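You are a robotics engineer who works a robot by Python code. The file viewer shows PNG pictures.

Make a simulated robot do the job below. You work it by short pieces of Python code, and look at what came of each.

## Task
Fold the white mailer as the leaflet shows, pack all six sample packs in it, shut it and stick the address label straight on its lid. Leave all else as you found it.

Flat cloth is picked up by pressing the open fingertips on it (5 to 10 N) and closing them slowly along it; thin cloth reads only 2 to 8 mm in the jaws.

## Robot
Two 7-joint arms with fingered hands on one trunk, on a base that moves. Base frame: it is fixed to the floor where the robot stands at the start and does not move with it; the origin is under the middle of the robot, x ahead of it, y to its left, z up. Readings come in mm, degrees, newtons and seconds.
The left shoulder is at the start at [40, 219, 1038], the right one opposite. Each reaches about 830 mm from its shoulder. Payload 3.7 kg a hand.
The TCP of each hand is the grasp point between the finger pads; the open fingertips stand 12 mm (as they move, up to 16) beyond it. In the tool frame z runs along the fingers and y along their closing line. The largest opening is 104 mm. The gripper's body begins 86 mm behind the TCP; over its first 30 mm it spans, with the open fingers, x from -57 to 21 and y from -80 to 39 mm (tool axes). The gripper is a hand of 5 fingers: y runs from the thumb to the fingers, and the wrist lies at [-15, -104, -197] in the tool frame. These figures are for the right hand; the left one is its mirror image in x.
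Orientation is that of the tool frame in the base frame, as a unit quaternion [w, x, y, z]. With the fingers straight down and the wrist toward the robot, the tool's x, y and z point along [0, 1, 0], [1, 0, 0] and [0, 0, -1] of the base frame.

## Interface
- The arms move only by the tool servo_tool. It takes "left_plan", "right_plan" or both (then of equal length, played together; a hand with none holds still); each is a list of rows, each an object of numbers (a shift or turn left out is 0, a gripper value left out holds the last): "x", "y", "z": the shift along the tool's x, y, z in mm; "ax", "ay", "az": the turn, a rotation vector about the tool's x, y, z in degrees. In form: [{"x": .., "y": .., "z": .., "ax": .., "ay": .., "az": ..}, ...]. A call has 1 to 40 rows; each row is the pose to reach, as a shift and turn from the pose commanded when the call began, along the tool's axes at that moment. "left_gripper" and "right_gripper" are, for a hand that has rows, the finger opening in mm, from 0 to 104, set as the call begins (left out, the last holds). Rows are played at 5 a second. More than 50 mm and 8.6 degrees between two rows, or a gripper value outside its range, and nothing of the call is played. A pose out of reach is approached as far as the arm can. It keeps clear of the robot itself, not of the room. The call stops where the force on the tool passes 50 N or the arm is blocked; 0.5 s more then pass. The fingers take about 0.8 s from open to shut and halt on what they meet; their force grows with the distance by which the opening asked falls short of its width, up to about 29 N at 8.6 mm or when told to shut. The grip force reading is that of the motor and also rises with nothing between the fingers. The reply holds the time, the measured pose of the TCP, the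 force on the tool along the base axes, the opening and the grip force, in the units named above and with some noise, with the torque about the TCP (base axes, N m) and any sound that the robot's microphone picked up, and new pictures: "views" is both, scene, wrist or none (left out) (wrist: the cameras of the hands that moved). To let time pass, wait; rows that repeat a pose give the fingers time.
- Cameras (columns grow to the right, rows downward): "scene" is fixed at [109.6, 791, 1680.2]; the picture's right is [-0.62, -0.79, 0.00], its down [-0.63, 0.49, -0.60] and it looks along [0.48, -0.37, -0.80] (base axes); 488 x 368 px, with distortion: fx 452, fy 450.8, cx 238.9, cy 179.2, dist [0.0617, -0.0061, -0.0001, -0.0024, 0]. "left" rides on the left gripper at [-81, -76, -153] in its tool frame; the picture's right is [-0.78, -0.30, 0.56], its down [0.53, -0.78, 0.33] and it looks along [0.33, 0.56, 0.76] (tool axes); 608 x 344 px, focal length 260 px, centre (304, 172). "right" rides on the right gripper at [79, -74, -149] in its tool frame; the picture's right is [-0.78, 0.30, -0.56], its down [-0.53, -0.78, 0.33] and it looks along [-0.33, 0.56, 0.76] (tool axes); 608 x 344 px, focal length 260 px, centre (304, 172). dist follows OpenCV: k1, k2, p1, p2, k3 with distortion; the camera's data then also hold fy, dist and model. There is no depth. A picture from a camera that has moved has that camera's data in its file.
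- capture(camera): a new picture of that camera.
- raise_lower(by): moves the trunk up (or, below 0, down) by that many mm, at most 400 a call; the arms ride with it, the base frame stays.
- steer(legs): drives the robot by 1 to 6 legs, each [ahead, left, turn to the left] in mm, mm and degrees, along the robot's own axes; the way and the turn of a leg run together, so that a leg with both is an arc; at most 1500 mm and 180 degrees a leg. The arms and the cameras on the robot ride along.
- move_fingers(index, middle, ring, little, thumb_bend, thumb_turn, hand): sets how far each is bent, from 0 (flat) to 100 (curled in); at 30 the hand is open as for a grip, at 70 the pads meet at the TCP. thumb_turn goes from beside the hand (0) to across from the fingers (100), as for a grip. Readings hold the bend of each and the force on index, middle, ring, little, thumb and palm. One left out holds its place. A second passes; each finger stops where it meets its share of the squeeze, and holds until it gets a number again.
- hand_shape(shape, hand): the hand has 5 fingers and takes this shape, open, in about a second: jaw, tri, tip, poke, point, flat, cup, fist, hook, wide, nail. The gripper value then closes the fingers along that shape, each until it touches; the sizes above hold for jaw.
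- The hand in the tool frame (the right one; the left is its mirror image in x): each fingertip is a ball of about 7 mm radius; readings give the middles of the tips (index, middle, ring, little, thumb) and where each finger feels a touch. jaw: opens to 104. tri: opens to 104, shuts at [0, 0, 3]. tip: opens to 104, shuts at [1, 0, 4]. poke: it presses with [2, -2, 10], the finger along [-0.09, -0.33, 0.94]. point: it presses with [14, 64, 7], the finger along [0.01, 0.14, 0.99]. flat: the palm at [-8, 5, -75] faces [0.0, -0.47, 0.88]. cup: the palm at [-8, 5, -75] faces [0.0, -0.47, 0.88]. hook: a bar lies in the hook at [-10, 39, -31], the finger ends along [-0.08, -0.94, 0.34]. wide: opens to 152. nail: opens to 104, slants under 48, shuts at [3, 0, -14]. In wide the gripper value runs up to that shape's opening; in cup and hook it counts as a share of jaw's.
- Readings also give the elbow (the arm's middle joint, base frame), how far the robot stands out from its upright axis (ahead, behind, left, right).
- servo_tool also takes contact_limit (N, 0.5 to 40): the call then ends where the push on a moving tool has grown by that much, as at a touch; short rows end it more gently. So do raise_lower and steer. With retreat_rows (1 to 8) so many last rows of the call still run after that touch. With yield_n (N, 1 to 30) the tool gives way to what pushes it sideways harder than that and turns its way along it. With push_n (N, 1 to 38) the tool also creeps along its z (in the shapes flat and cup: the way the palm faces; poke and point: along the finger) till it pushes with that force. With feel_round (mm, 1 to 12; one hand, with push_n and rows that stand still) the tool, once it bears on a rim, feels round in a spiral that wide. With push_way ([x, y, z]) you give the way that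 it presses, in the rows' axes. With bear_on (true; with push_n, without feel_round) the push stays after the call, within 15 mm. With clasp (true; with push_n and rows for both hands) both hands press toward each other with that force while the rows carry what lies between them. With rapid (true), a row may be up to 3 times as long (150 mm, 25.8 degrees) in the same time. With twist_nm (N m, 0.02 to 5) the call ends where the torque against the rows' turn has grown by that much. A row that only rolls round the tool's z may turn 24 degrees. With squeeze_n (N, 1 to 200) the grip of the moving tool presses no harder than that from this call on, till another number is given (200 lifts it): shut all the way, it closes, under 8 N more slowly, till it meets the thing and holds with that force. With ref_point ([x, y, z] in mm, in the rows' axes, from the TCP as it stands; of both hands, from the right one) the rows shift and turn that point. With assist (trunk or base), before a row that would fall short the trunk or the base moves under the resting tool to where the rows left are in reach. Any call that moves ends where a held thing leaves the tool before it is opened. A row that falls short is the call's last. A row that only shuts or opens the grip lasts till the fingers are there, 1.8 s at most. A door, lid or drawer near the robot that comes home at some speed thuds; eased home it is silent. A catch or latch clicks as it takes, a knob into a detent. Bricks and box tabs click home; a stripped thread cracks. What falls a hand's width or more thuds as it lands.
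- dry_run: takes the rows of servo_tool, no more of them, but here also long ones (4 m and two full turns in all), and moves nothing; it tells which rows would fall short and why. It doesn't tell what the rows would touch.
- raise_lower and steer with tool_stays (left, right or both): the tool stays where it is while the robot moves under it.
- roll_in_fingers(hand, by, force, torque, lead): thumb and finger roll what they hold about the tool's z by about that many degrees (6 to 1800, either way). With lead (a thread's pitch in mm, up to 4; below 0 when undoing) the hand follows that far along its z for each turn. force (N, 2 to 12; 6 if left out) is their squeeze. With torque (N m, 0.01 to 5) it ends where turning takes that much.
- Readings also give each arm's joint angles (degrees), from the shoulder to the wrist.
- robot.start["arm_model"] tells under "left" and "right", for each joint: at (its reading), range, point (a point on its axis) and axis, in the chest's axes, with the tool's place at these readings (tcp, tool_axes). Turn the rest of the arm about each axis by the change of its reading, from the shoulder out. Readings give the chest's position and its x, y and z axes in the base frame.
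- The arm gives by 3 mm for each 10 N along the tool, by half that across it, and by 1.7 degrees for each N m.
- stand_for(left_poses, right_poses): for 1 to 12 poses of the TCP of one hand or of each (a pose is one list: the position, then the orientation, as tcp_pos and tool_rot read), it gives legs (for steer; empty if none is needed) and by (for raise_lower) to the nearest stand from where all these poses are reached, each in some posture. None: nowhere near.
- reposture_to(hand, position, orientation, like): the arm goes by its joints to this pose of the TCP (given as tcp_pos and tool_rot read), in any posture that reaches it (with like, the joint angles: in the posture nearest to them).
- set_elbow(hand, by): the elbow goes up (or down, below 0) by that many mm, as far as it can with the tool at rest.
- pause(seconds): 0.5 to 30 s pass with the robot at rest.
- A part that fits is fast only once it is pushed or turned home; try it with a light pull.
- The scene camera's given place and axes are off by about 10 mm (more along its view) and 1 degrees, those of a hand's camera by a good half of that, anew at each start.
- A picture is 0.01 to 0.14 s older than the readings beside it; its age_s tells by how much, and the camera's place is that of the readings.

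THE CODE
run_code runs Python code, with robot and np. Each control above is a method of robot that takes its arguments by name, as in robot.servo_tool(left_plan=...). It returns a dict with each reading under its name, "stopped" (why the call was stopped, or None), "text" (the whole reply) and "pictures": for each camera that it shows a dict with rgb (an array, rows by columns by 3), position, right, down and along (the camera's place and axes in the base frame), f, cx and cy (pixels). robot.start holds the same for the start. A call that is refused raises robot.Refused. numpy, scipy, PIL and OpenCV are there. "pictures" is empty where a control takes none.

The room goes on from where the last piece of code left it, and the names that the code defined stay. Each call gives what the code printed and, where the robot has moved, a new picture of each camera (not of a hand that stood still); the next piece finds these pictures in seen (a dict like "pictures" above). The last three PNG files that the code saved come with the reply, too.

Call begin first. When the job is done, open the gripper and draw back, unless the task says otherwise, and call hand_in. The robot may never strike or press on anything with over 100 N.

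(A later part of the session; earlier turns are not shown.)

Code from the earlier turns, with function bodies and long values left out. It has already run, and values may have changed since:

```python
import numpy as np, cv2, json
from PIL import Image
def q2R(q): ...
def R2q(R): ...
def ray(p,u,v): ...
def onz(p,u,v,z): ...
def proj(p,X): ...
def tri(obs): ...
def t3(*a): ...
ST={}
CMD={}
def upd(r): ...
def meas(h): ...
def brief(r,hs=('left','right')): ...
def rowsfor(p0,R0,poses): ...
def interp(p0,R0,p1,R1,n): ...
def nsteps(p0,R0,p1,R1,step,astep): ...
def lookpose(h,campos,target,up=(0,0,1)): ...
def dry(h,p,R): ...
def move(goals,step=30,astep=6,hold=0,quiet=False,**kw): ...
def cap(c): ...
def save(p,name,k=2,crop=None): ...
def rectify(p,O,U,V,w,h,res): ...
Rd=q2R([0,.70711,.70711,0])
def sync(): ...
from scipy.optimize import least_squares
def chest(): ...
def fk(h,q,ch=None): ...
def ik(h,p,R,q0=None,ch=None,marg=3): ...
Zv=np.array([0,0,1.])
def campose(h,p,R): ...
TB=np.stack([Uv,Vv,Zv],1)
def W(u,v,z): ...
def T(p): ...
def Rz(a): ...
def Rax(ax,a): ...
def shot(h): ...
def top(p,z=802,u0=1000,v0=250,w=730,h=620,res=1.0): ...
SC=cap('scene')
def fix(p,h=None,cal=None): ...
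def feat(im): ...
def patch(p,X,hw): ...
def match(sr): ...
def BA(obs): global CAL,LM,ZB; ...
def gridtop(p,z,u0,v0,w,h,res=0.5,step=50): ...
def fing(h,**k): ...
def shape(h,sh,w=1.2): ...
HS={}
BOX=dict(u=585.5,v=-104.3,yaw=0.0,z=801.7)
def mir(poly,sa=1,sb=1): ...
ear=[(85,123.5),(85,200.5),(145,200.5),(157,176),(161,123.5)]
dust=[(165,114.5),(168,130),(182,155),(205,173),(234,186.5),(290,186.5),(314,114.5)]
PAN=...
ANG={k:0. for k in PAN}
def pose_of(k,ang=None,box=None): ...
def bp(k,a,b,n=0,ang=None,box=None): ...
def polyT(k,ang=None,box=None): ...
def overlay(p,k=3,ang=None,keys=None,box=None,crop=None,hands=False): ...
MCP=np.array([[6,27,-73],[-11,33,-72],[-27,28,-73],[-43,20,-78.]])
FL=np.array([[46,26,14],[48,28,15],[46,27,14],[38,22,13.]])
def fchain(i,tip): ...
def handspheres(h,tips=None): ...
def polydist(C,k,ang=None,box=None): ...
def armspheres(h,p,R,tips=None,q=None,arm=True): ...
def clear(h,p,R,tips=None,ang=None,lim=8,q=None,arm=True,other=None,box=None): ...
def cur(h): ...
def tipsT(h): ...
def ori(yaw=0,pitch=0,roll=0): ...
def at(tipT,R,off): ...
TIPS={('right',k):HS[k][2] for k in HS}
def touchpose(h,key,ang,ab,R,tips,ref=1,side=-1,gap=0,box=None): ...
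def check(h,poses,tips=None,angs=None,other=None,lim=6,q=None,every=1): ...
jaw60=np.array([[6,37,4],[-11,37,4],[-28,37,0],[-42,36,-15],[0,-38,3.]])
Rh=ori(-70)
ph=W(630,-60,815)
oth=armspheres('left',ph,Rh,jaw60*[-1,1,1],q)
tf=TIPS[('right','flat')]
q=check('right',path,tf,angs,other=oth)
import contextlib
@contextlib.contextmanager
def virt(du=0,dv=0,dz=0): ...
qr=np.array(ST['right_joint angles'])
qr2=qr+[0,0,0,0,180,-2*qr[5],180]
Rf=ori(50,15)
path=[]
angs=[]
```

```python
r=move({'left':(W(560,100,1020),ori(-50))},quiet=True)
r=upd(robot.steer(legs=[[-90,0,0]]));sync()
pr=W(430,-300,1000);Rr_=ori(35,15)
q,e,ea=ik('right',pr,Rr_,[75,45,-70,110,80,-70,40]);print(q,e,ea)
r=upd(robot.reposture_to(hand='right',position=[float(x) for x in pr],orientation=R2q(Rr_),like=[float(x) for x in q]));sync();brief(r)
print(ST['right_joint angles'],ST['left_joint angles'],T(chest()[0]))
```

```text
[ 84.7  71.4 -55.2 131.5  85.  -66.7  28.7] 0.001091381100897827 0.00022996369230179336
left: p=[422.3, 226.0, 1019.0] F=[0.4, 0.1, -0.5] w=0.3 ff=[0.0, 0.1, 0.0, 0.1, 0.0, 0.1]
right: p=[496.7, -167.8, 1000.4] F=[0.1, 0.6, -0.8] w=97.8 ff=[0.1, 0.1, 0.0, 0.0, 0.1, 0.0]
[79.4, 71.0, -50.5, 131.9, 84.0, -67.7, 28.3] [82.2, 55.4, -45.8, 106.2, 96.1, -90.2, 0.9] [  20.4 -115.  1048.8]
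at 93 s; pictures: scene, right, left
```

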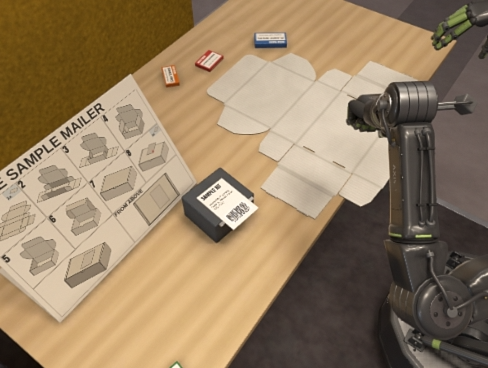

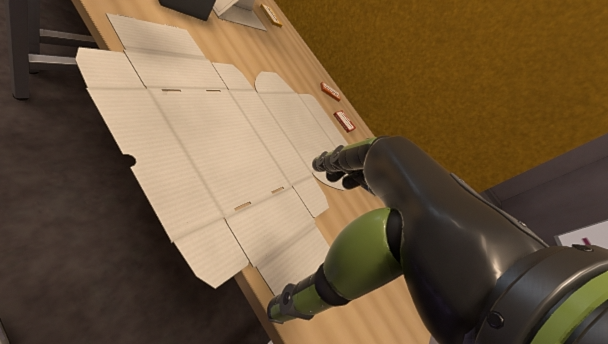

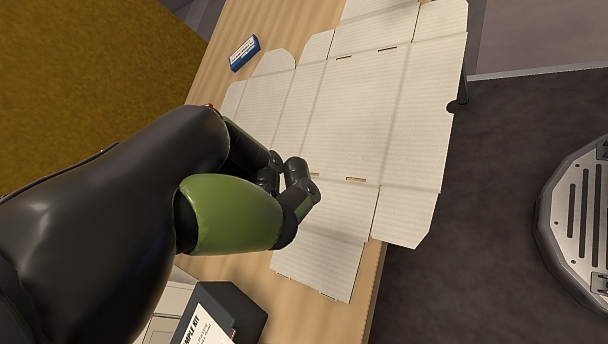

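```python
shape('left','jaw',0.5);shape('right','flat',1.0)
Rh=ori(-70)
r=move({'left':(W(615,-60,860),Rh)},left_gripper=60,hold=3)
print(tipsT('left'))
r=move({'left':(W(615,-60,805),Rh)},step=5,contact_limit=3)
print(tipsT('left'))
```

```text
left: p=[607.4, 116.9, 858.1] F=[-0.2, -0.2, -0.4] w=61.1 ff=[0.0, 0.1, 0.0, 0.0, 0.0, 0.1]
  >left joints allow a turn about the tool's z of: [40.0, -160.0]
[[622.9 -93.2 853.4]
 [638.9 -88.  854.1]
 [654.9 -84.4 858.4]
 [669.8 -79.7 870.4]
 [603.9 -22.8 855.5]]
STOPPED: stopped in row 11 (left hand): the force on the tool changed by as much as was asked; the commanded pose now lies on the row's line, as far along as the tool got
left: p=[606.9, 112.7, 815.1] F=[0.4, 0.2, 0.9] w=61.1 ff=[0.7, 0.0, 0.1, 0.1, 0.0, 0.1]
  >left joints allow a turn about the tool's z of: [40.0, -160.0]
  >stopped in row 11 (left hand): the force on the tool changed by as much as was asked; the commanded pose now lies on the row's line, as far along as the tool got
[[621.2 -97.1 810.5]
 [637.2 -91.9 811.2]
 [653.3 -88.3 815.5]
 [668.1 -83.6 827.4]
 [601.7 -25.4 811.4]]
at 105 s; pictures: scene, right, left
```

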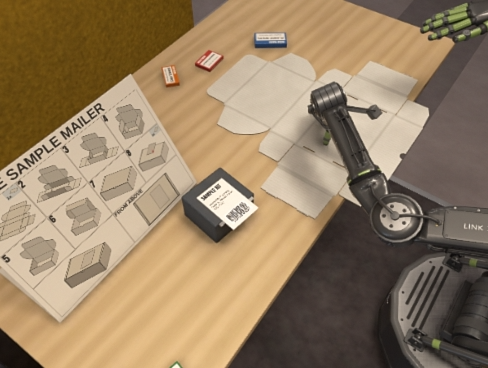

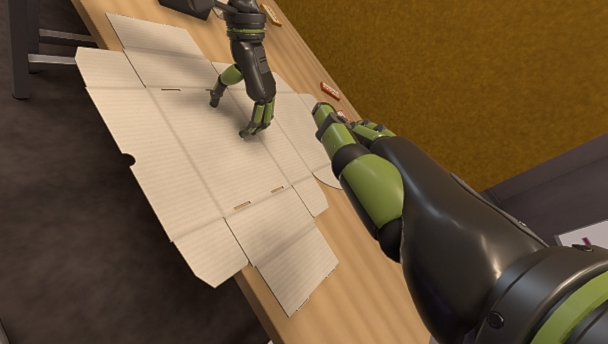

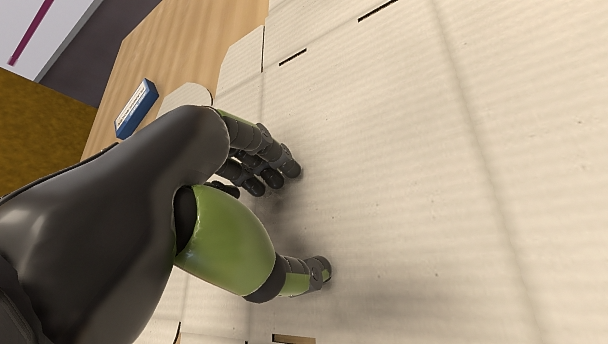

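```python
def bear(h,n=10,rows=6,**k):
    r=upd(robot.servo_tool(**{h+'_plan':[{}]*rows},push_n=n,bear_on=True,**k));CMD[h]=meas(h);brief(r,[h]);return r
bear('left',10)
tf=np.array(ST['right_fingertips']);print(tf)
Rf=ori(35,20)
pF={th:touchpose('right','F',{'F':th},(-81.5-58,-50),Rf,tf,ref=2)[0] for th in range(0,151,10)}
pre=[(pF[0][0]+W(-70,-20,120),Rf),(pF[0][0]+W(-70,-20,-10),Rf),(pF[0][0]+W(0,0,-10),Rf)]
check('right',pre+[pF[t] for t in(30,60,90)],tf,[{}]*3+[{'F':t} for t in(30,60,90)],other=cur('left'))
```

```text
left: p=[608.2, 113.2, 815.2] F=[0.2, -0.9, 10.3] w=59.1 ff=[0.1, 1.6, 0.0, 0.1, 8.3, 0.0]
  >left joints allow a turn about the tool's z of: [40.0, -160.0]
[[ 10.9  93.2 -21.4]
 [-11.4 105.5 -18.6]
 [-33.7  96.6 -24.1]
 [-54.2  73.2 -32.9]
 [ 41.2  56.  -47.4]]
0 [ 289.1 -194.   839.7] [ 32  47 -41 141  50 -69  30] SHORT 79 16 {}
1 [ 289.1 -194.   709.7] [-38  -2  -8 141  28 -55 -40] SHORT 19 2 {}
2 [ 359.1 -174.   709.7] [-22  -9 -10 137  18 -67 -34]  {}
3 [ 361.  -174.   764.9] [-14  -9 -11 141  16 -79 -28] SHORT 13 1 {'F': (0.0, 'ring2')}
4 [ 381.3 -174.   792.3] [ -4  -5 -12 141  16 -86 -19] SHORT 11 1 {'F': (0.0, 'ring3')}
5 [ 409.3 -174.   804. ] [  1  -6 -12 140  16 -89 -18]  {'F': (0.0, 'ring3')}
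at 107 s; pictures: scene
```

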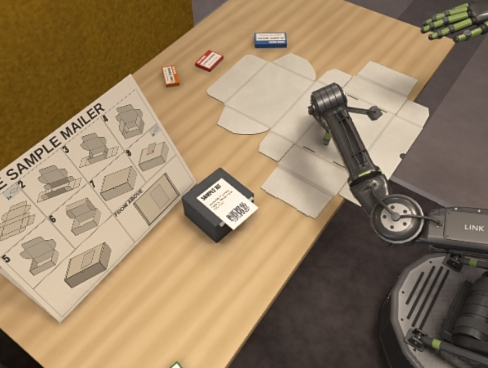

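```python
Rf=ori(55,20)
pF={th:touchpose('right','F',{'F':th},(-81.5-60,-60),Rf,tf,ref=2)[0] for th in range(0,151,10)}
pre=[(pF[0][0]+W(-15,-190,160),Rf),(pF[0][0]+W(-15,-190,-8),Rf),(pF[0][0]+W(0,0,-8),Rf)]
check('right',pre+[pF[t] for t in(30,60,90,130)],tf,[{}]*3+[{'F':t} for t in(30,60,90,130)],other=cur('left'),lim=20)
p0,R0=CMD['right']
print(robot.dry_run(right_plan=rowsfor(p0,R0,pre+[pF[t] for t in(30,60,90,130)]))['text'])
```

```text
0 [ 354.1 -402.6  875.8] [ 75 105 -83 129 132 -37 -55]  {}
1 [ 354.1 -402.6  707.8] [  88   92 -130  117  161  -19 -106]  {}
2 [ 369.1 -212.6  707.8] [  81   59 -127  129  161   23  -92]  {'F': (8.0, 'little1'), 'EFr': (9.3, 'little1')}
3 [ 368.7 -212.6  761.4] [ 104   56 -143  136  161   25  -81]  {'F': (0.0, 'little1'), 'EFr': (6.2, 'little1')}
4 [ 390.3 -212.6  792.9] [ 111   55 -144  134  161   20  -76] SHORT 3 2 {'F': (0.0, 'little3'), 'EFr': (11.2, 'little1')}
5 [ 418.8 -212.6  806. ] [ 115   52 -144  130  161   15  -71] SHORT 3 2 {'F': (-0.0, 'little3'), 'EFr': (19.0, 'little2')}
6 [ 460.3 -212.6  798.1] [ 113   48 -142  121  161   11  -68]  {'F': (-0.0, 'little3')}
every row is in reach
right fingertips at the last pose, as now bent (base frame): [[517.0, 3.0, 849.0], [542.0, 8.0, 852.0], [560.0, -8.0, 854.0], [571.0, -39.0, 854.0], [475.0, -28.0, 861.0]]
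at 107 s; pictures: scene
```

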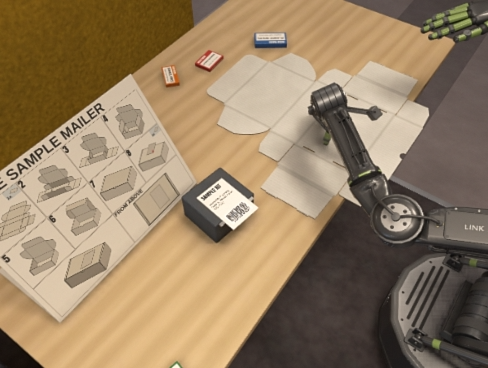

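```python
r=move({'right':pre},step=25,astep=5)
print(ST['right_joint angles'])
r=move({'right':[pF[0],pF[10],pF[20],pF[30]]},step=6,hold=3,contact_limit=10);brief(r,['left'])
print(tipsT('right'))
Image.fromarray(overlay(fix(shot('left')),2,{'F':30})).save('a.png')
```

```text
right: p=[414.7, -101.6, 707.2] F=[-0.4, 0.3, -1.2] w=0.2 ff=[0.1, 0.0, 0.0, 0.0, 0.0, 0.0]
  >right joints allow a turn about the tool's z of: [30.0, -270.0]
[87.5, 56.5, -135.6, 128.9, 150.1, 24.4, -79.3]
right: p=[412.3, -101.9, 761.7] F=[-0.7, -1.8, -2.7] w=0.2 ff=[0.0, 0.0, 3.5, 0.1, 0.0, 0.0]
  >right joints allow a turn about the tool's z of: [20.0, -270.0]
left: p=[608.4, 112.5, 817.0] F=[1.2, -1.3, 10.6] w=55.7 ff=[0.8, 0.1, 0.1, 0.1, 10.1, 0.0]
  >right joints allow a turn about the tool's z of: [20.0, -270.0]
[[ 404.  -140.2  812.7]
 [ 430.2 -143.2  814.9]
 [ 440.6 -163.6  817.1]
 [ 445.  -195.4  818.4]
 [ 354.8 -159.4  825.4]]
at 116 s; pictures: scene, right, left, a.png
```

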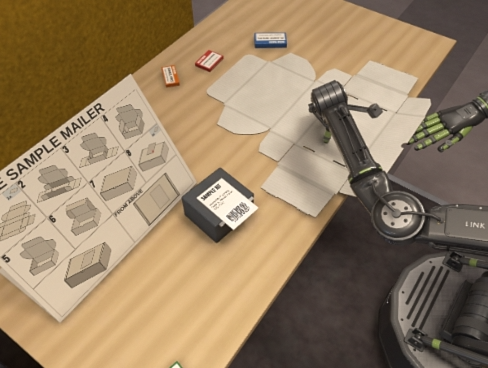

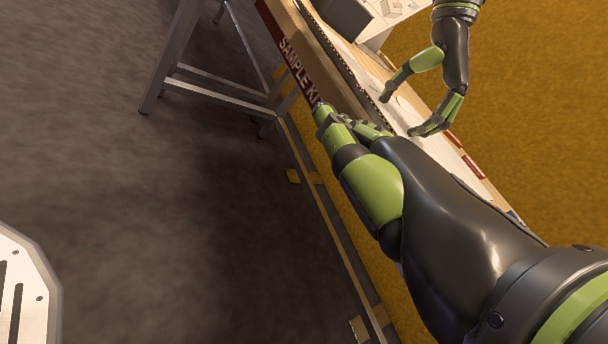

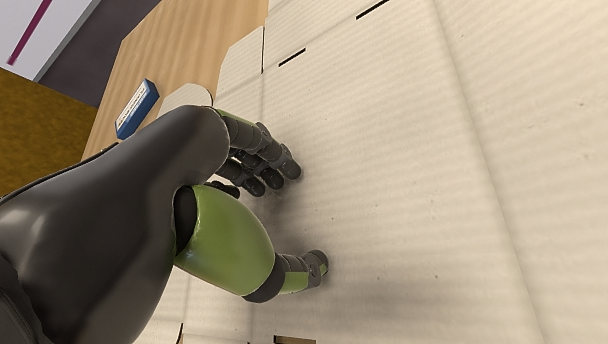

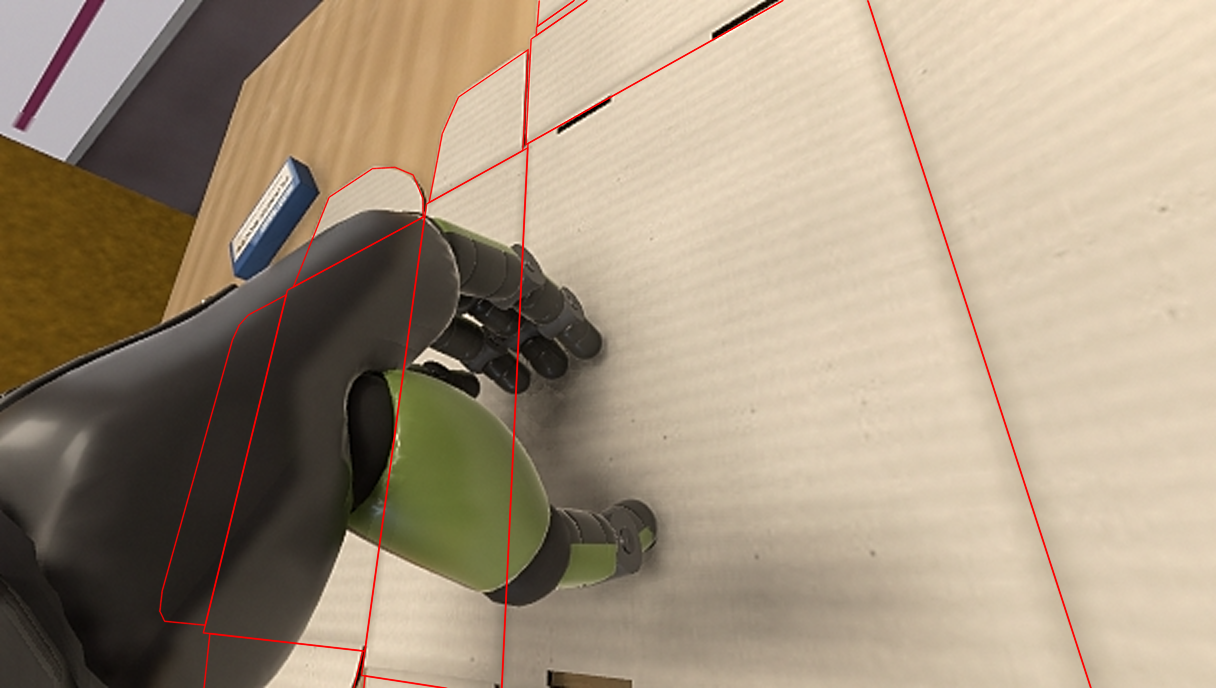

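```python
for ths in((40,50,60),(70,80,90)):
    r=move({'right':[pF[t] for t in ths]},step=6,hold=3,contact_limit=10);brief(r,['left'])
    print(tipsT('right')[:4].tolist())
Image.fromarray(overlay(fix(shot('scene') if False else dict(cap('scene'),hand='scene')),4,{'F':90},crop=(200,40,488,240))).save('a.png')
```

```text
right: p=[434.5, -96.0, 791.2] F=[-2.1, -1.8, -3.6] w=0.2 ff=[0.0, 0.1, 0.0, 4.8, 0.0, 0.1]
  >right joints allow a turn about the tool's z of: [0.0, -270.0]
left: p=[609.4, 112.1, 824.0] F=[4.7, -0.3, 10.5] w=55.4 ff=[2.4, 0.0, 0.1, 0.0, 8.9, 0.0]
  >right joints allow a turn about the tool's z of: [0.0, -270.0]
[[428.55767703208215, -141.36158724376386, 843.9404743749087], [453.4063383883319, -144.2662450957811, 844.7131266674272], [465.65504216717704, -164.611041291301, 846.6951769949585], [469.3033279108018, -197.46268125290538, 855.278868681289]]
right: p=[459.1, -87.8, 806.8] F=[-3.4, -4.2, -4.2] w=0.2 ff=[0.0, 0.1, 0.0, 6.1, 0.0, 0.0]
  >right joints allow a turn about the tool's z of: [0.0, -210.0]
left: p=[609.6, 113.5, 827.2] F=[5.2, 2.5, 11.8] w=56.5 ff=[4.1, 0.1, 0.0, 0.1, 7.8, 0.0]
  >right joints allow a turn about the tool's z of: [0.0, -210.0]
[[454.2073496790333, -141.15973458066455, 856.5729666002746], [479.4684523331848, -143.38517330035614, 860.3031294923366], [491.90343941365734, -163.26491013120284, 862.5784667958492], [495.5774873018404, -195.24153671507136, 866.1191905115849]]
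at 121 s; pictures: scene, right, left, a.png
```

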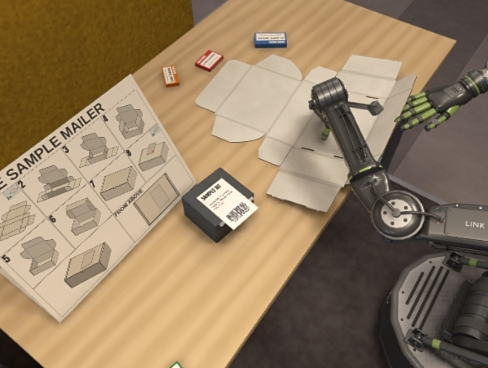

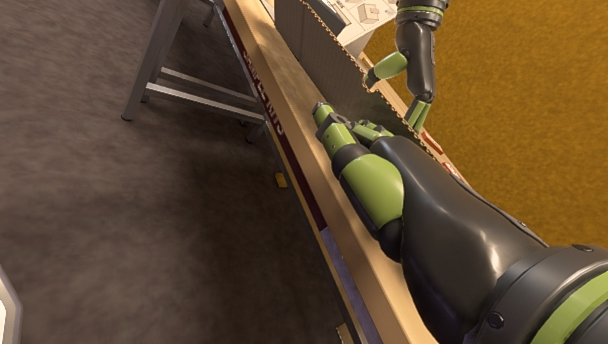

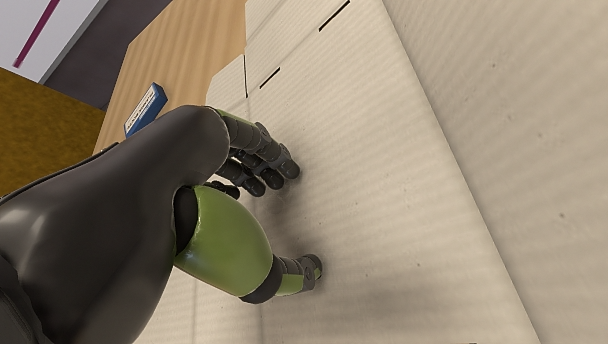

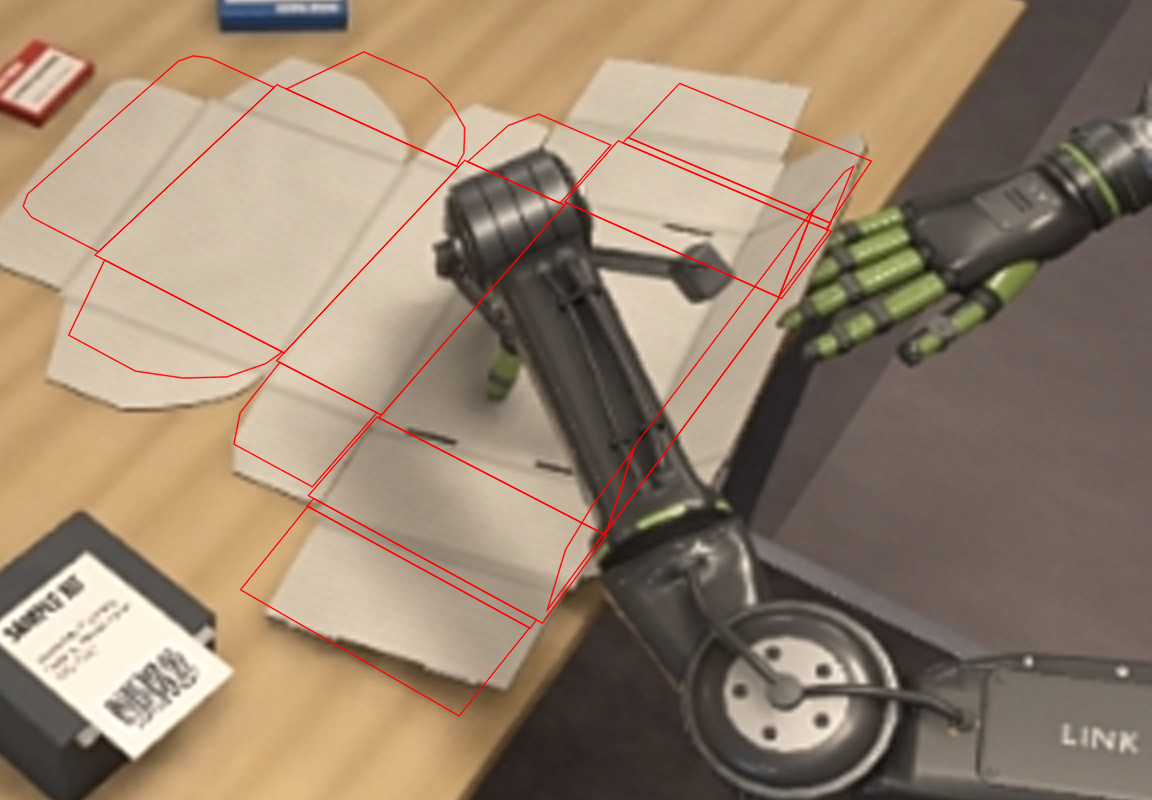

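```python
r=move({'right':[(CMD['right'][0]+W(-25,0,-5),None),(CMD['right'][0]+W(-60,-20,0),None)]},step=6,hold=2);brief(r,['left'])
r=move({'right':[(W(400,-330,950),ori(40,15))]})
def scn(): return fix(dict(cap('scene'),hand='scene'))
a=fix(shot('right'));b=scn()
Image.fromarray(overlay(a,3,{'F':45})).save('a.png')
```

```text
[right off by 37.1 mm 0.3 deg]
right: p=[434.6, -96.6, 800.2] F=[-0.8, 0.0, -2.5] w=0.2 ff=[0.1, 0.0, 0.0, 2.9, 0.0, 0.0]
  >right hand out of reach, approached as far as the arm can: row 7 (row 7: joint 3, 5 at its end (1 is at the shoulder); short by 7.0 mm and 1.0 degrees)
  >right joints allow a turn about the tool's z of: [0.0, -270.0]
left: p=[608.0, 113.0, 821.7] F=[2.5, 0.2, 7.7] w=56.5 ff=[0.8, 0.1, 0.1, 0.1, 6.8, 0.0]
  >right hand out of reach, approached as far as the arm can: row 7 (row 7: joint 3, 5 at its end (1 is at the shoulder); short by 7.0 mm and 1.0 degrees)
  >right joints allow a turn about the tool's z of: [0.0, -270.0]
  [right off by 187.7 mm 16.0 deg]
right: p=[434.6, -99.2, 800.9] F=[-0.5, -0.6, -3.3] w=0.2 ff=[0.0, 0.0, 0.8, 2.4, 0.0, 0.1]
  >right hand out of reach, approached as far as the arm can: row 1 (row 1: joint 3, 5 at its end (1 is at the shoulder); short by 25.0 mm and 2.0 degrees)
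  >right joints allow a turn about the tool's z of: [0.0, -270.0]
at 123 s; pictures: scene, right, left, a.png
```

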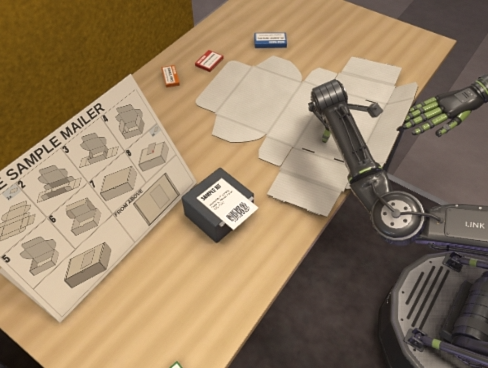

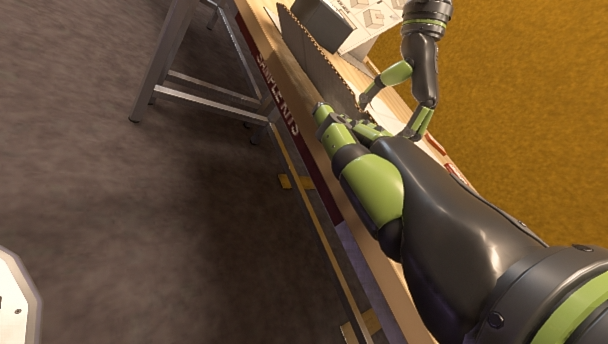

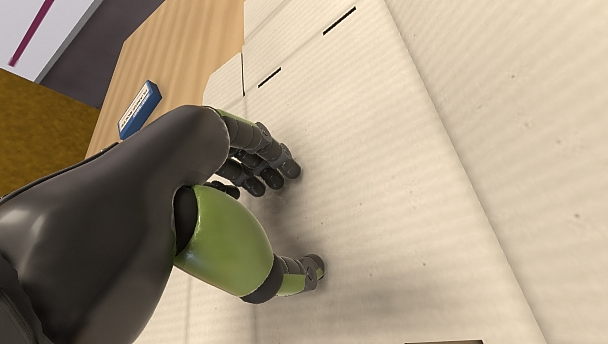

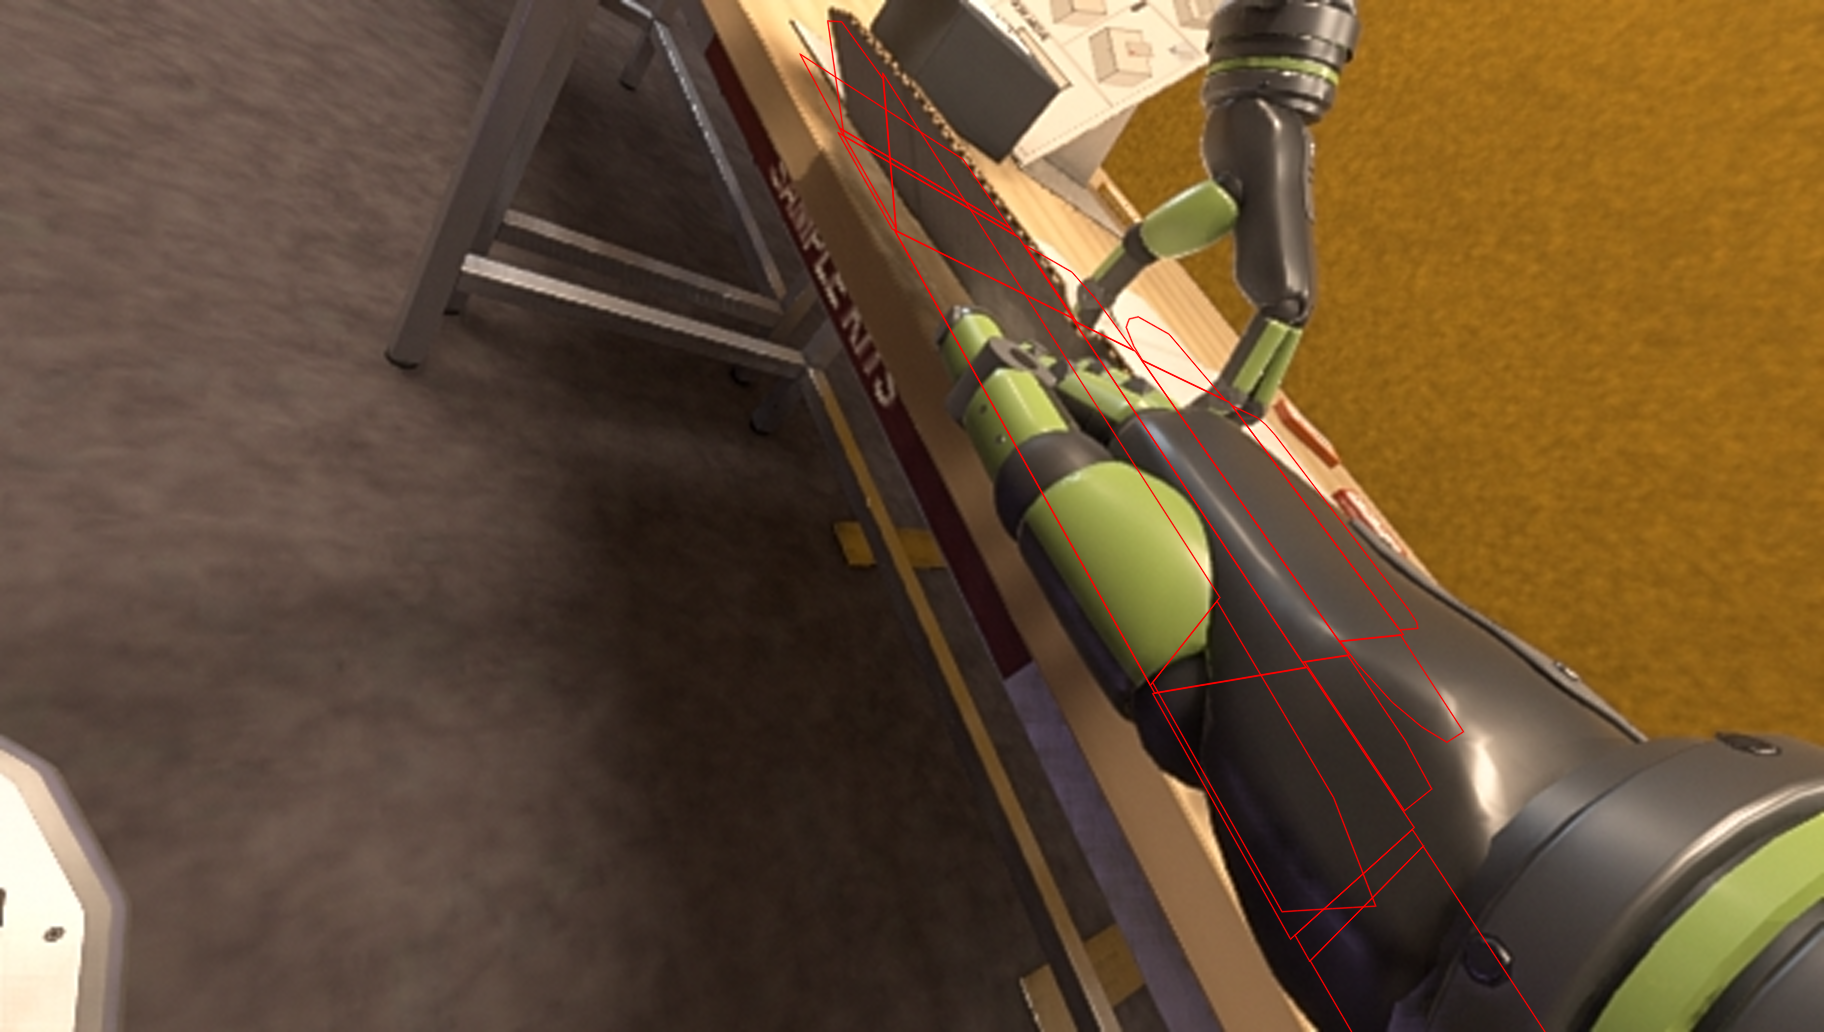

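```python
print(ST['right_joint angles'],T(ST['right_elbow']))
p0,R0=CMD['right']
for nm,g in dict(right=(p0+W(-10,-60,0),R0),down=(p0+W(-20,0,-50),R0),rd=(p0+W(-30,-60,-30),R0),yaw=(p0+W(-30,-30,-10),Rz(-15)@R0),pit=(p0+W(-30,-20,0),ori(55,5))).items():
    print(nm,robot.dry_run(right_plan=rowsfor(p0,R0,[g]))['text'][:200])
```

```text
[115.8, 55.5, -147.4, 135.4, 163.2, 18.9, -76.6] [ 238.5 -589.9 1123.9]
right right hand would fall short: row 1 (row 1: joint 3, 5 at its end (1 is at the shoulder); short by 52.0 mm and 0.0 degrees; another posture of the arm reaches the last pose; with assist the robot looks
down every row is in reach
right fingertips at the last pose, as now bent (base frame): [[430.0, -24.0, 805.0], [456.0, -19.0, 807.0], [474.0, -36.0, 808.0], [486.0, -67.0, 810.0], [389.0, -56.0, 816.0]]
rd right hand would fall short: row 1 (row 1: joint 3, 5 at its end (1 is at the shoulder); short by 37.0 mm and 1.0 degrees; another posture of the arm reaches the last pose; with assist the robot looks
yaw right hand would fall short: row 1 (row 1: joint 3, 5 at its end (1 is at the shoulder); short by 38.0 mm and 13.0 degrees; the last pose is in reach with the trunk moved by 50.0 mm; with assist the r
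pit right hand would fall short: row 1 (row 1: joint 3, 5 at its end (1 is at the shoulder); short by 36.0 mm and 16.0 degrees; another posture of the arm reaches the last pose; with assist the robot look
at 123 s; pictures: scene
```

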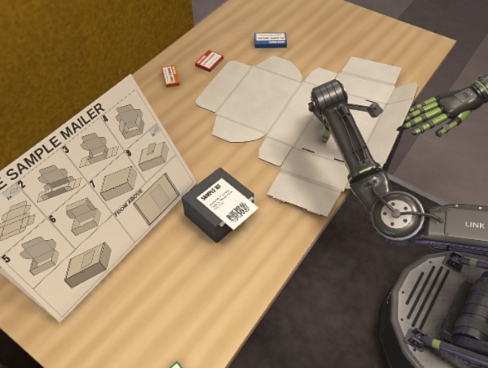

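```python
r=move({'right':(p0+W(-22,0,-55),R0)},step=8,contact_limit=8)
r=move({'left':(CMD['left'][0]+W(0,0,30),None)},step=8,quiet=True)
r=move({'left':(W(560,60,1020),ori(-50))})
r=upd(robot.steer(legs=[[-120,0,0]]));sync();brief(r)
print(tipsT('right'),ST['right_joint angles'])
```

```text
right: p=[415.3, -103.4, 747.1] F=[-0.6, -1.4, -0.5] w=0.2 ff=[0.0, 0.0, 0.0, 0.1, 0.0, 0.0]
  >right joints allow a turn about the tool's z of: [30.0, -270.0]
left: p=[522.5, 212.2, 1019.6] F=[0.6, -1.6, -0.7] w=59.7 ff=[0.0, 0.0, 0.1, 0.0, 0.1, 0.0]
  >left joints allow a turn about the tool's z of: [70.0, -170.0]
left: p=[405.4, 179.4, 1020.5] F=[-0.2, 0.3, 1.0] w=59.7 ff=[0.1, 0.0, 0.0, 0.0, 0.0, 0.0]
right: p=[298.7, -136.1, 747.3] F=[-0.1, 0.5, -0.1] w=0.2 ff=[0.1, 0.0, 0.0, 0.1, 0.0, 0.1]
[[ 285.7 -142.1  799.9]
 [ 311.2 -145.1  801.7]
 [ 323.8 -164.3  804.2]
 [ 327.4 -197.4  807.8]
 [ 235.8 -161.1  811.4]] [98.3, 57.7, -141.5, 133.7, 153.4, 24.0, -78.3]
at 132 s; pictures: scene, right, left
```

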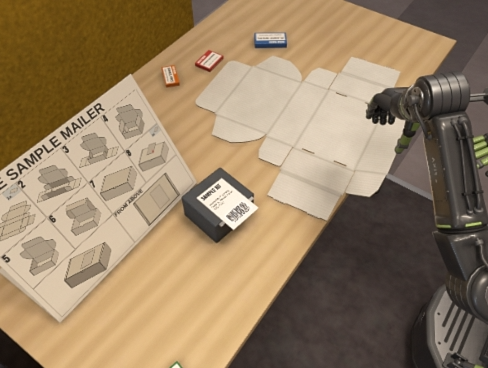

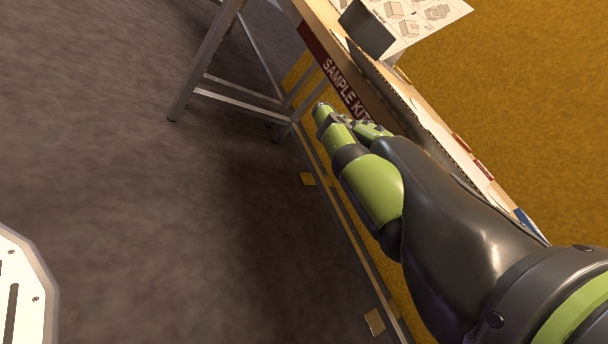

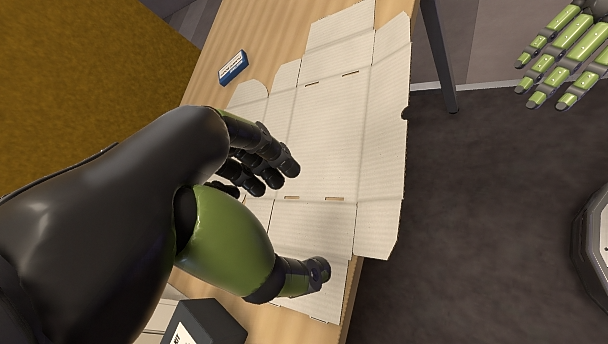

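```python
r=upd(robot.steer(legs=[[-100,0,0]]));sync()
def repost(h,p,R,like):
    q,e,ea=ik(h,p,R,like)
    r=upd(robot.reposture_to(hand=h,position=[float(x) for x in p],orientation=R2q(R),like=[float(x) for x in q]));sync();brief(r,[h]);print(ST[h+'_joint angles'])
repost('right',W(230,-300,980),ori(30,0),[75,60,-55,125,85,-70,30])
r=upd(robot.steer(legs=[[220,0,0]]));sync();print(T(chest()[0]))
r=move({'left':(W(500,120,1050),ori(-25,0,-10)),'right':(W(480,-330,1050),ori(25,0,10))})
def look3():
    global VL,VR,VS
    VL=fix(shot('left'));VR=fix(shot('right'));VS=scn();return VL,VR,VS
look3()
```

```text
right: p=[304.7, -224.8, 978.7] F=[-0.6, 0.4, -0.2] w=0.2 ff=[0.0, 0.1, 0.0, 0.1, 0.0, 0.0]
[89.8, 58.5, -59.5, 120.4, 85.6, -85.2, 32.0]
[  22.5 -115.1 1036.7]
left: p=[447.4, 253.7, 1050.4] F=[0.2, 0.1, 0.1] w=59.7 ff=[0.0, 0.1, 0.0, 0.1, 0.0, 0.0]
right: p=[552.6, -183.4, 1051.1] F=[-0.3, -0.6, 0.1] w=0.2 ff=[0.1, 0.0, 0.0, 0.1, 0.0, 0.0]
  >left joints allow a turn about the tool's z of: [90.0, -140.0]
  >right joints allow a turn about the tool's z of: [150.0, -100.0]
at 141 s; pictures: scene, right, left
```

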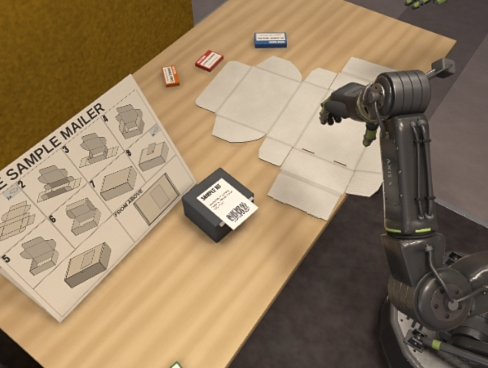

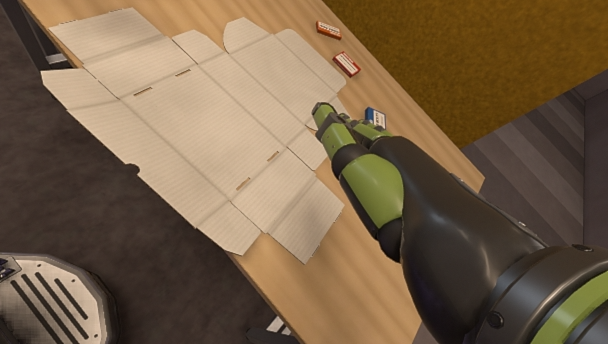

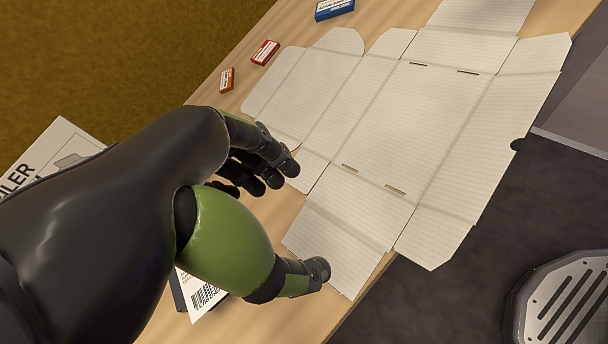

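```python
def handmask(p):
    im=p['rgb'].astype(int);hsv=cv2.cvtColor(p['rgb'],cv2.COLOR_RGB2HSV)
    m=np.zeros(im.shape[:2],np.uint8)
    for h in('left','right'):
        C,r,n=p['sph'][h];X=C@TB.T;dep=(X-p['position'])@p['along']
        ok=(dep>25)
        if h==p['hand']: ok&=~np.isin(n,['cam','fore','upper'])
        if not ok.any(): continue
        uv=proj(p,X[ok])
        for (a,b),rr,d in zip(uv,r[ok],dep[ok]):
            if abs(a)<2000 and abs(b)<2000: cv2.circle(m,(int(a),int(b)),int((rr+3)*p['f']/d*1.1)+1,1,-1)
    return m
def grab(c):
    p=scn() if c=='scene' else fix(shot(c))
    p['sph']={h:cur(h) for h in('left','right')};p['mask']=handmask(p)
    return p
def look3(cams=('left','right','scene')):
    global VW
    VW={c:grab(c) for c in cams};return VW
def edgesamples(keys,step=7):
    out=[]
    for k in keys:
        P=np.array(PAN[k][3],float)
        for i in range(len(P)):
            a,b=P[i],P[(i+1)%len(P)];n=max(1,int(np.linalg.norm(b-a)/step))
            for t in (np.arange(n)+.5)/n: out.append((k,a+(b-a)*t,(b-a)/np.linalg.norm(b-a)))
    return out
def visible(p,X,ang,box):
    o=T(p['position']);ok=np.ones(len(X),bool)
    for k in PAN:
        R,t=pose_of(k,ang,box);oo=(o-t)@R;XX=(X-t)@R
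        with np.errstate(all='ignore'): lam=oo[2]/(oo[2]-XX[:,2])
        hit=oo[:2]+lam[:,None]*(XX[:,:2]-oo[:2]);poly=np.array(PAN[k][3],float);sg=[]
        for i in range(len(poly)):
            e=poly[(i+1)%len(poly)]-poly[i];w=hit-poly[i];sg.append(e[0]*w[:,1]-e[1]*w[:,0])
        sg=np.array(sg);ins=(sg>=0).all(0)|(sg<=0).all(0)
        ok&=~(ins&(lam>0)&(lam<1)&(abs(XX[:,2])>2.0))
    return ok
def fit(free,views=None,keys=None,rad=(10,6,4,3,2),verbose=True):
    views=views or list(VW.values());keys=keys or list(PAN)
    ES=edgesamples(keys);ks=np.array([e[0] for e in ES]);AB=np.array([[*e[1],0] for e in ES]);DD=np.array([[*e[2],0] for e in ES])
    def unpack(x):
        box=dict(BOX);ang=dict(ANG)
        for f,v in zip(free,x): (box if f in BOX else ang)[f]=float(v)
        return ang,box
    def pts(x):
        ang,box=unpack(x);X=np.zeros_like(AB);D=np.zeros_like(AB)
        for k in keys:
            R,t=pose_of(k,ang,box);m=ks==k;X[m]=AB[m]@R.T+t;D[m]=DD[m]@R.T
        return X,D
    x=np.array([(BOX if f in BOX else ANG)[f] for f in free],float);x00=x.copy()
    G=[cv2.GaussianBlur(p['rgb'].astype(np.float32),(0,0),0.8) for p in views]
    for rd in rad:
      for it in range(2):
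        X,D=pts(x);ang,box=unpack(x);M=[]
        for p,g in zip(views,G):
            H,Wd=g.shape[:2];Xw=X@TB.T;uv=proj(p,Xw);d=proj(p,(X+D)@TB.T)-uv;d/=np.linalg.norm(d,axis=1)[:,None]+1e-9;n=np.c_[-d[:,1],d[:,0]]
            ok=((Xw-p['position'])@p['along']>30)&(uv[:,0]>3)&(uv[:,0]<Wd-4)&(uv[:,1]>3)&(uv[:,1]<H-4)&visible(p,X,ang,box)
            idx=np.where(ok)[0];idx=idx[p['mask'][uv[idx,1].astype(int),uv[idx,0].astype(int)]==0]
            if len(idx)==0: M.append(None);continue
            ss=np.arange(-rd-.5,rd+.51,.5);P=uv[idx,None]+ss[None,:,None]*n[idx,None]
            val=cv2.remap(g,P[...,0].astype(np.float32),P[...,1].astype(np.float32),cv2.INTER_LINEAR,borderMode=cv2.BORDER_REPLICATE)
            gr=np.abs(val[:,2:]-val[:,:-2])@np.array([.25,.25,.5]);gr2=gr*np.exp(-.5*(ss[1:-1]/(rd*1.0))**2)
            j=gr2.argmax(1);mx=gr[np.arange(len(j)),j];good=(mx>6)&(j>0)&(j<gr.shape[1]-1)
            M.append((idx[good],P[np.arange(len(j)),j+1][good],n[idx][good],np.minimum(1,mx[good]/15)))
        def f(x):
            X,_=pts(x);r=[(x-x00)*0.02]
            for p,m in zip(views,M):
                if m is not None and len(m[0]): r.append(((proj(p,X[m[0]]@TB.T)-m[1])*m[2]).sum(1)*m[3])
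            return np.concatenate(r)
        r=least_squares(f,x,loss='cauchy',f_scale=max(.6,rd/4),max_nfev=8);x=r.x
    ang,box=unpack(x);ANG.update(ang);BOX.update(box)
    if verbose: print({f:round(float(v),1) for f,v in zip(free,x)},'med',round(float(np.median(abs(r.fun))),2),'n',len(r.fun))
def show(cams=None,k=2,name='a.png',crop=None,ov=True):
    ims=[]
    for c in cams or VW:
        p=VW[c]
        if c=='scene': im=overlay(p,4,crop=crop or (184,20,488,230),keys=None if ov else [])
        else: im=overlay(p,k,keys=None if ov else [])
        ims.append(im)
    w=max(i.shape[1] for i in ims)
    Image.fromarray(np.vstack([np.pad(i,((0,0),(0,w-i.shape[1]),(0,0))) for i in ims])).save(name)
look3()
BOX.update(yaw=7,u=590,v=-100);ANG['F']=25
fit(['u','v','yaw','F','EFl','EFr'],rad=(14,10,6,4,2))
show(['left','right'])
```

```text
{'u': 600.6, 'v': -101.0, 'yaw': 7.8, 'F': 22.2, 'EFl': -0.3, 'EFr': -1.4} med 0.43 n 2119
at 141 s; pictures: a.png
```

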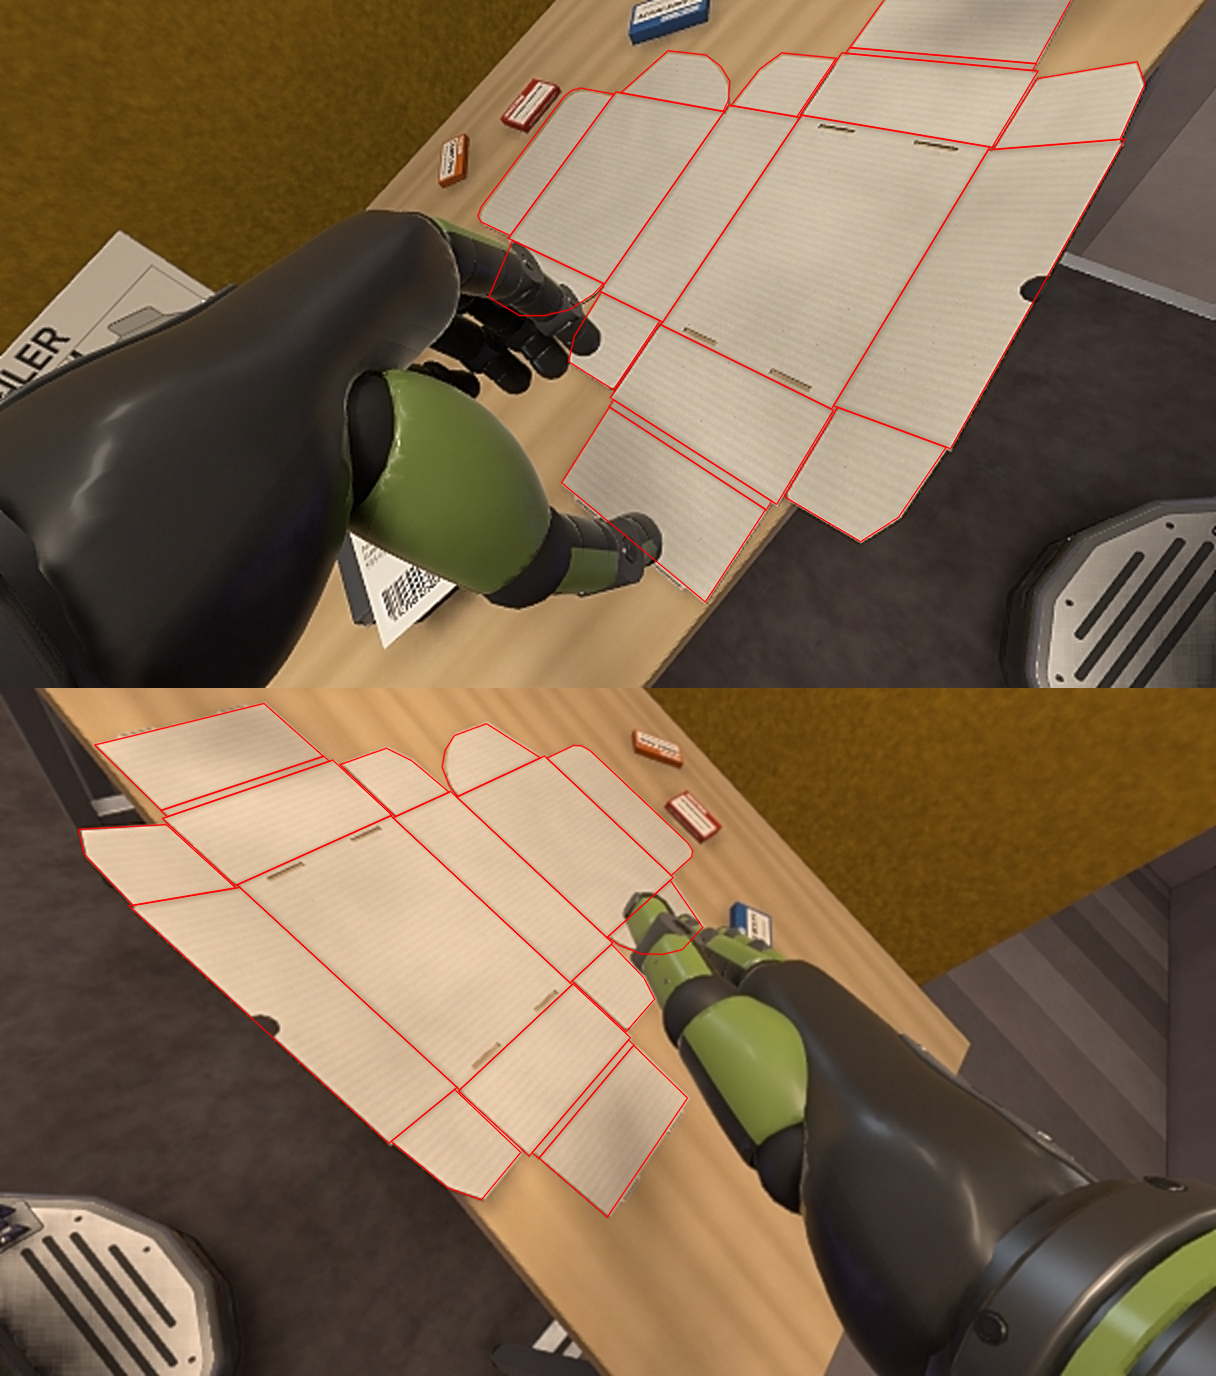

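```python
shape('left','fist',0.5);shape('right','nail',0.5)
pl,Rl=lookpose('left',W(440,10,1020),W(560,-250,1000),up=Zv)
pr=W(500,-250,1000)
print(T(pl));print(clear('left',pl,Rl,other=armspheres('right',pr,ori(0))))
r=move({'left':(pl,Rl),'right':(pr,ori(0))},right_gripper=44,hold=4)
ims=[]
for w in(44,20):
    r=move({'right':(pr,ori(0))},right_gripper=w,hold=6,quiet=True);print(r['right_bend'],r['right_fingertips'])
    p=fix(shot('left'));pm,Rm=meas('right')
    im=rectify(p,pm+Rm@np.array([3,70,-100]),-Rm[:,1],Rm[:,2],700,600,0.2).copy()
    for y in range(-60,61,20):
        cv2.putText(im,str(y),(int((70-y)*5)-12,12),0,.4,(255,255,0),1)
        for z in range(-80,21,20): cv2.drawMarker(im,(int((70-y)*5),int((z+100)*5)),(255,0,0),0,8,1)
    for t in r['right_fingertips'][::4]: cv2.circle(im,(int((70-t[1])*5),int((t[2]+100)*5)),35,(0,255,255),1)
    ims.append(im)
Image.fromarray(np.hstack(ims)).save('a.png')
```

```text
[ 518.9 -155.1  972.4]
{}
left: p=[541.2, -4.3, 969.4] F=[-0.7, -0.1, -0.1] w=0.0 ff=[0.0, 0.0, 0.0, 0.1, 0.0, 0.1]
right: p=[552.6, -100.4, 1000.3] F=[-0.4, -0.1, 0.7] w=43.3 ff=[0.0, 0.1, 0.1, 0.1, 0.0, 0.0]
  >left joints allow a turn about the tool's z of: [90.0, -210.0]
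  >right joints allow a turn about the tool's z of: [130.0, -150.0]
[62.0, 93.0, 95.0, 96.0, 40.0, 100.0] [[1.2, 29.2, -14.2], [-9.1, -4.3, -46.2], [-24.7, -7.6, -56.2], [-35.4, -7.8, -61.9], [1.3, -30.4, -15.3]]
[72.0, 93.0, 95.0, 96.0, 50.0, 100.0] [[3.3, 16.9, -13.7], [-8.2, -4.6, -47.5], [-25.4, -7.0, -54.8], [-35.4, -7.8, -61.9], [2.7, -17.2, -14.6]]
at 151 s; pictures: scene, right, left, a.png
```

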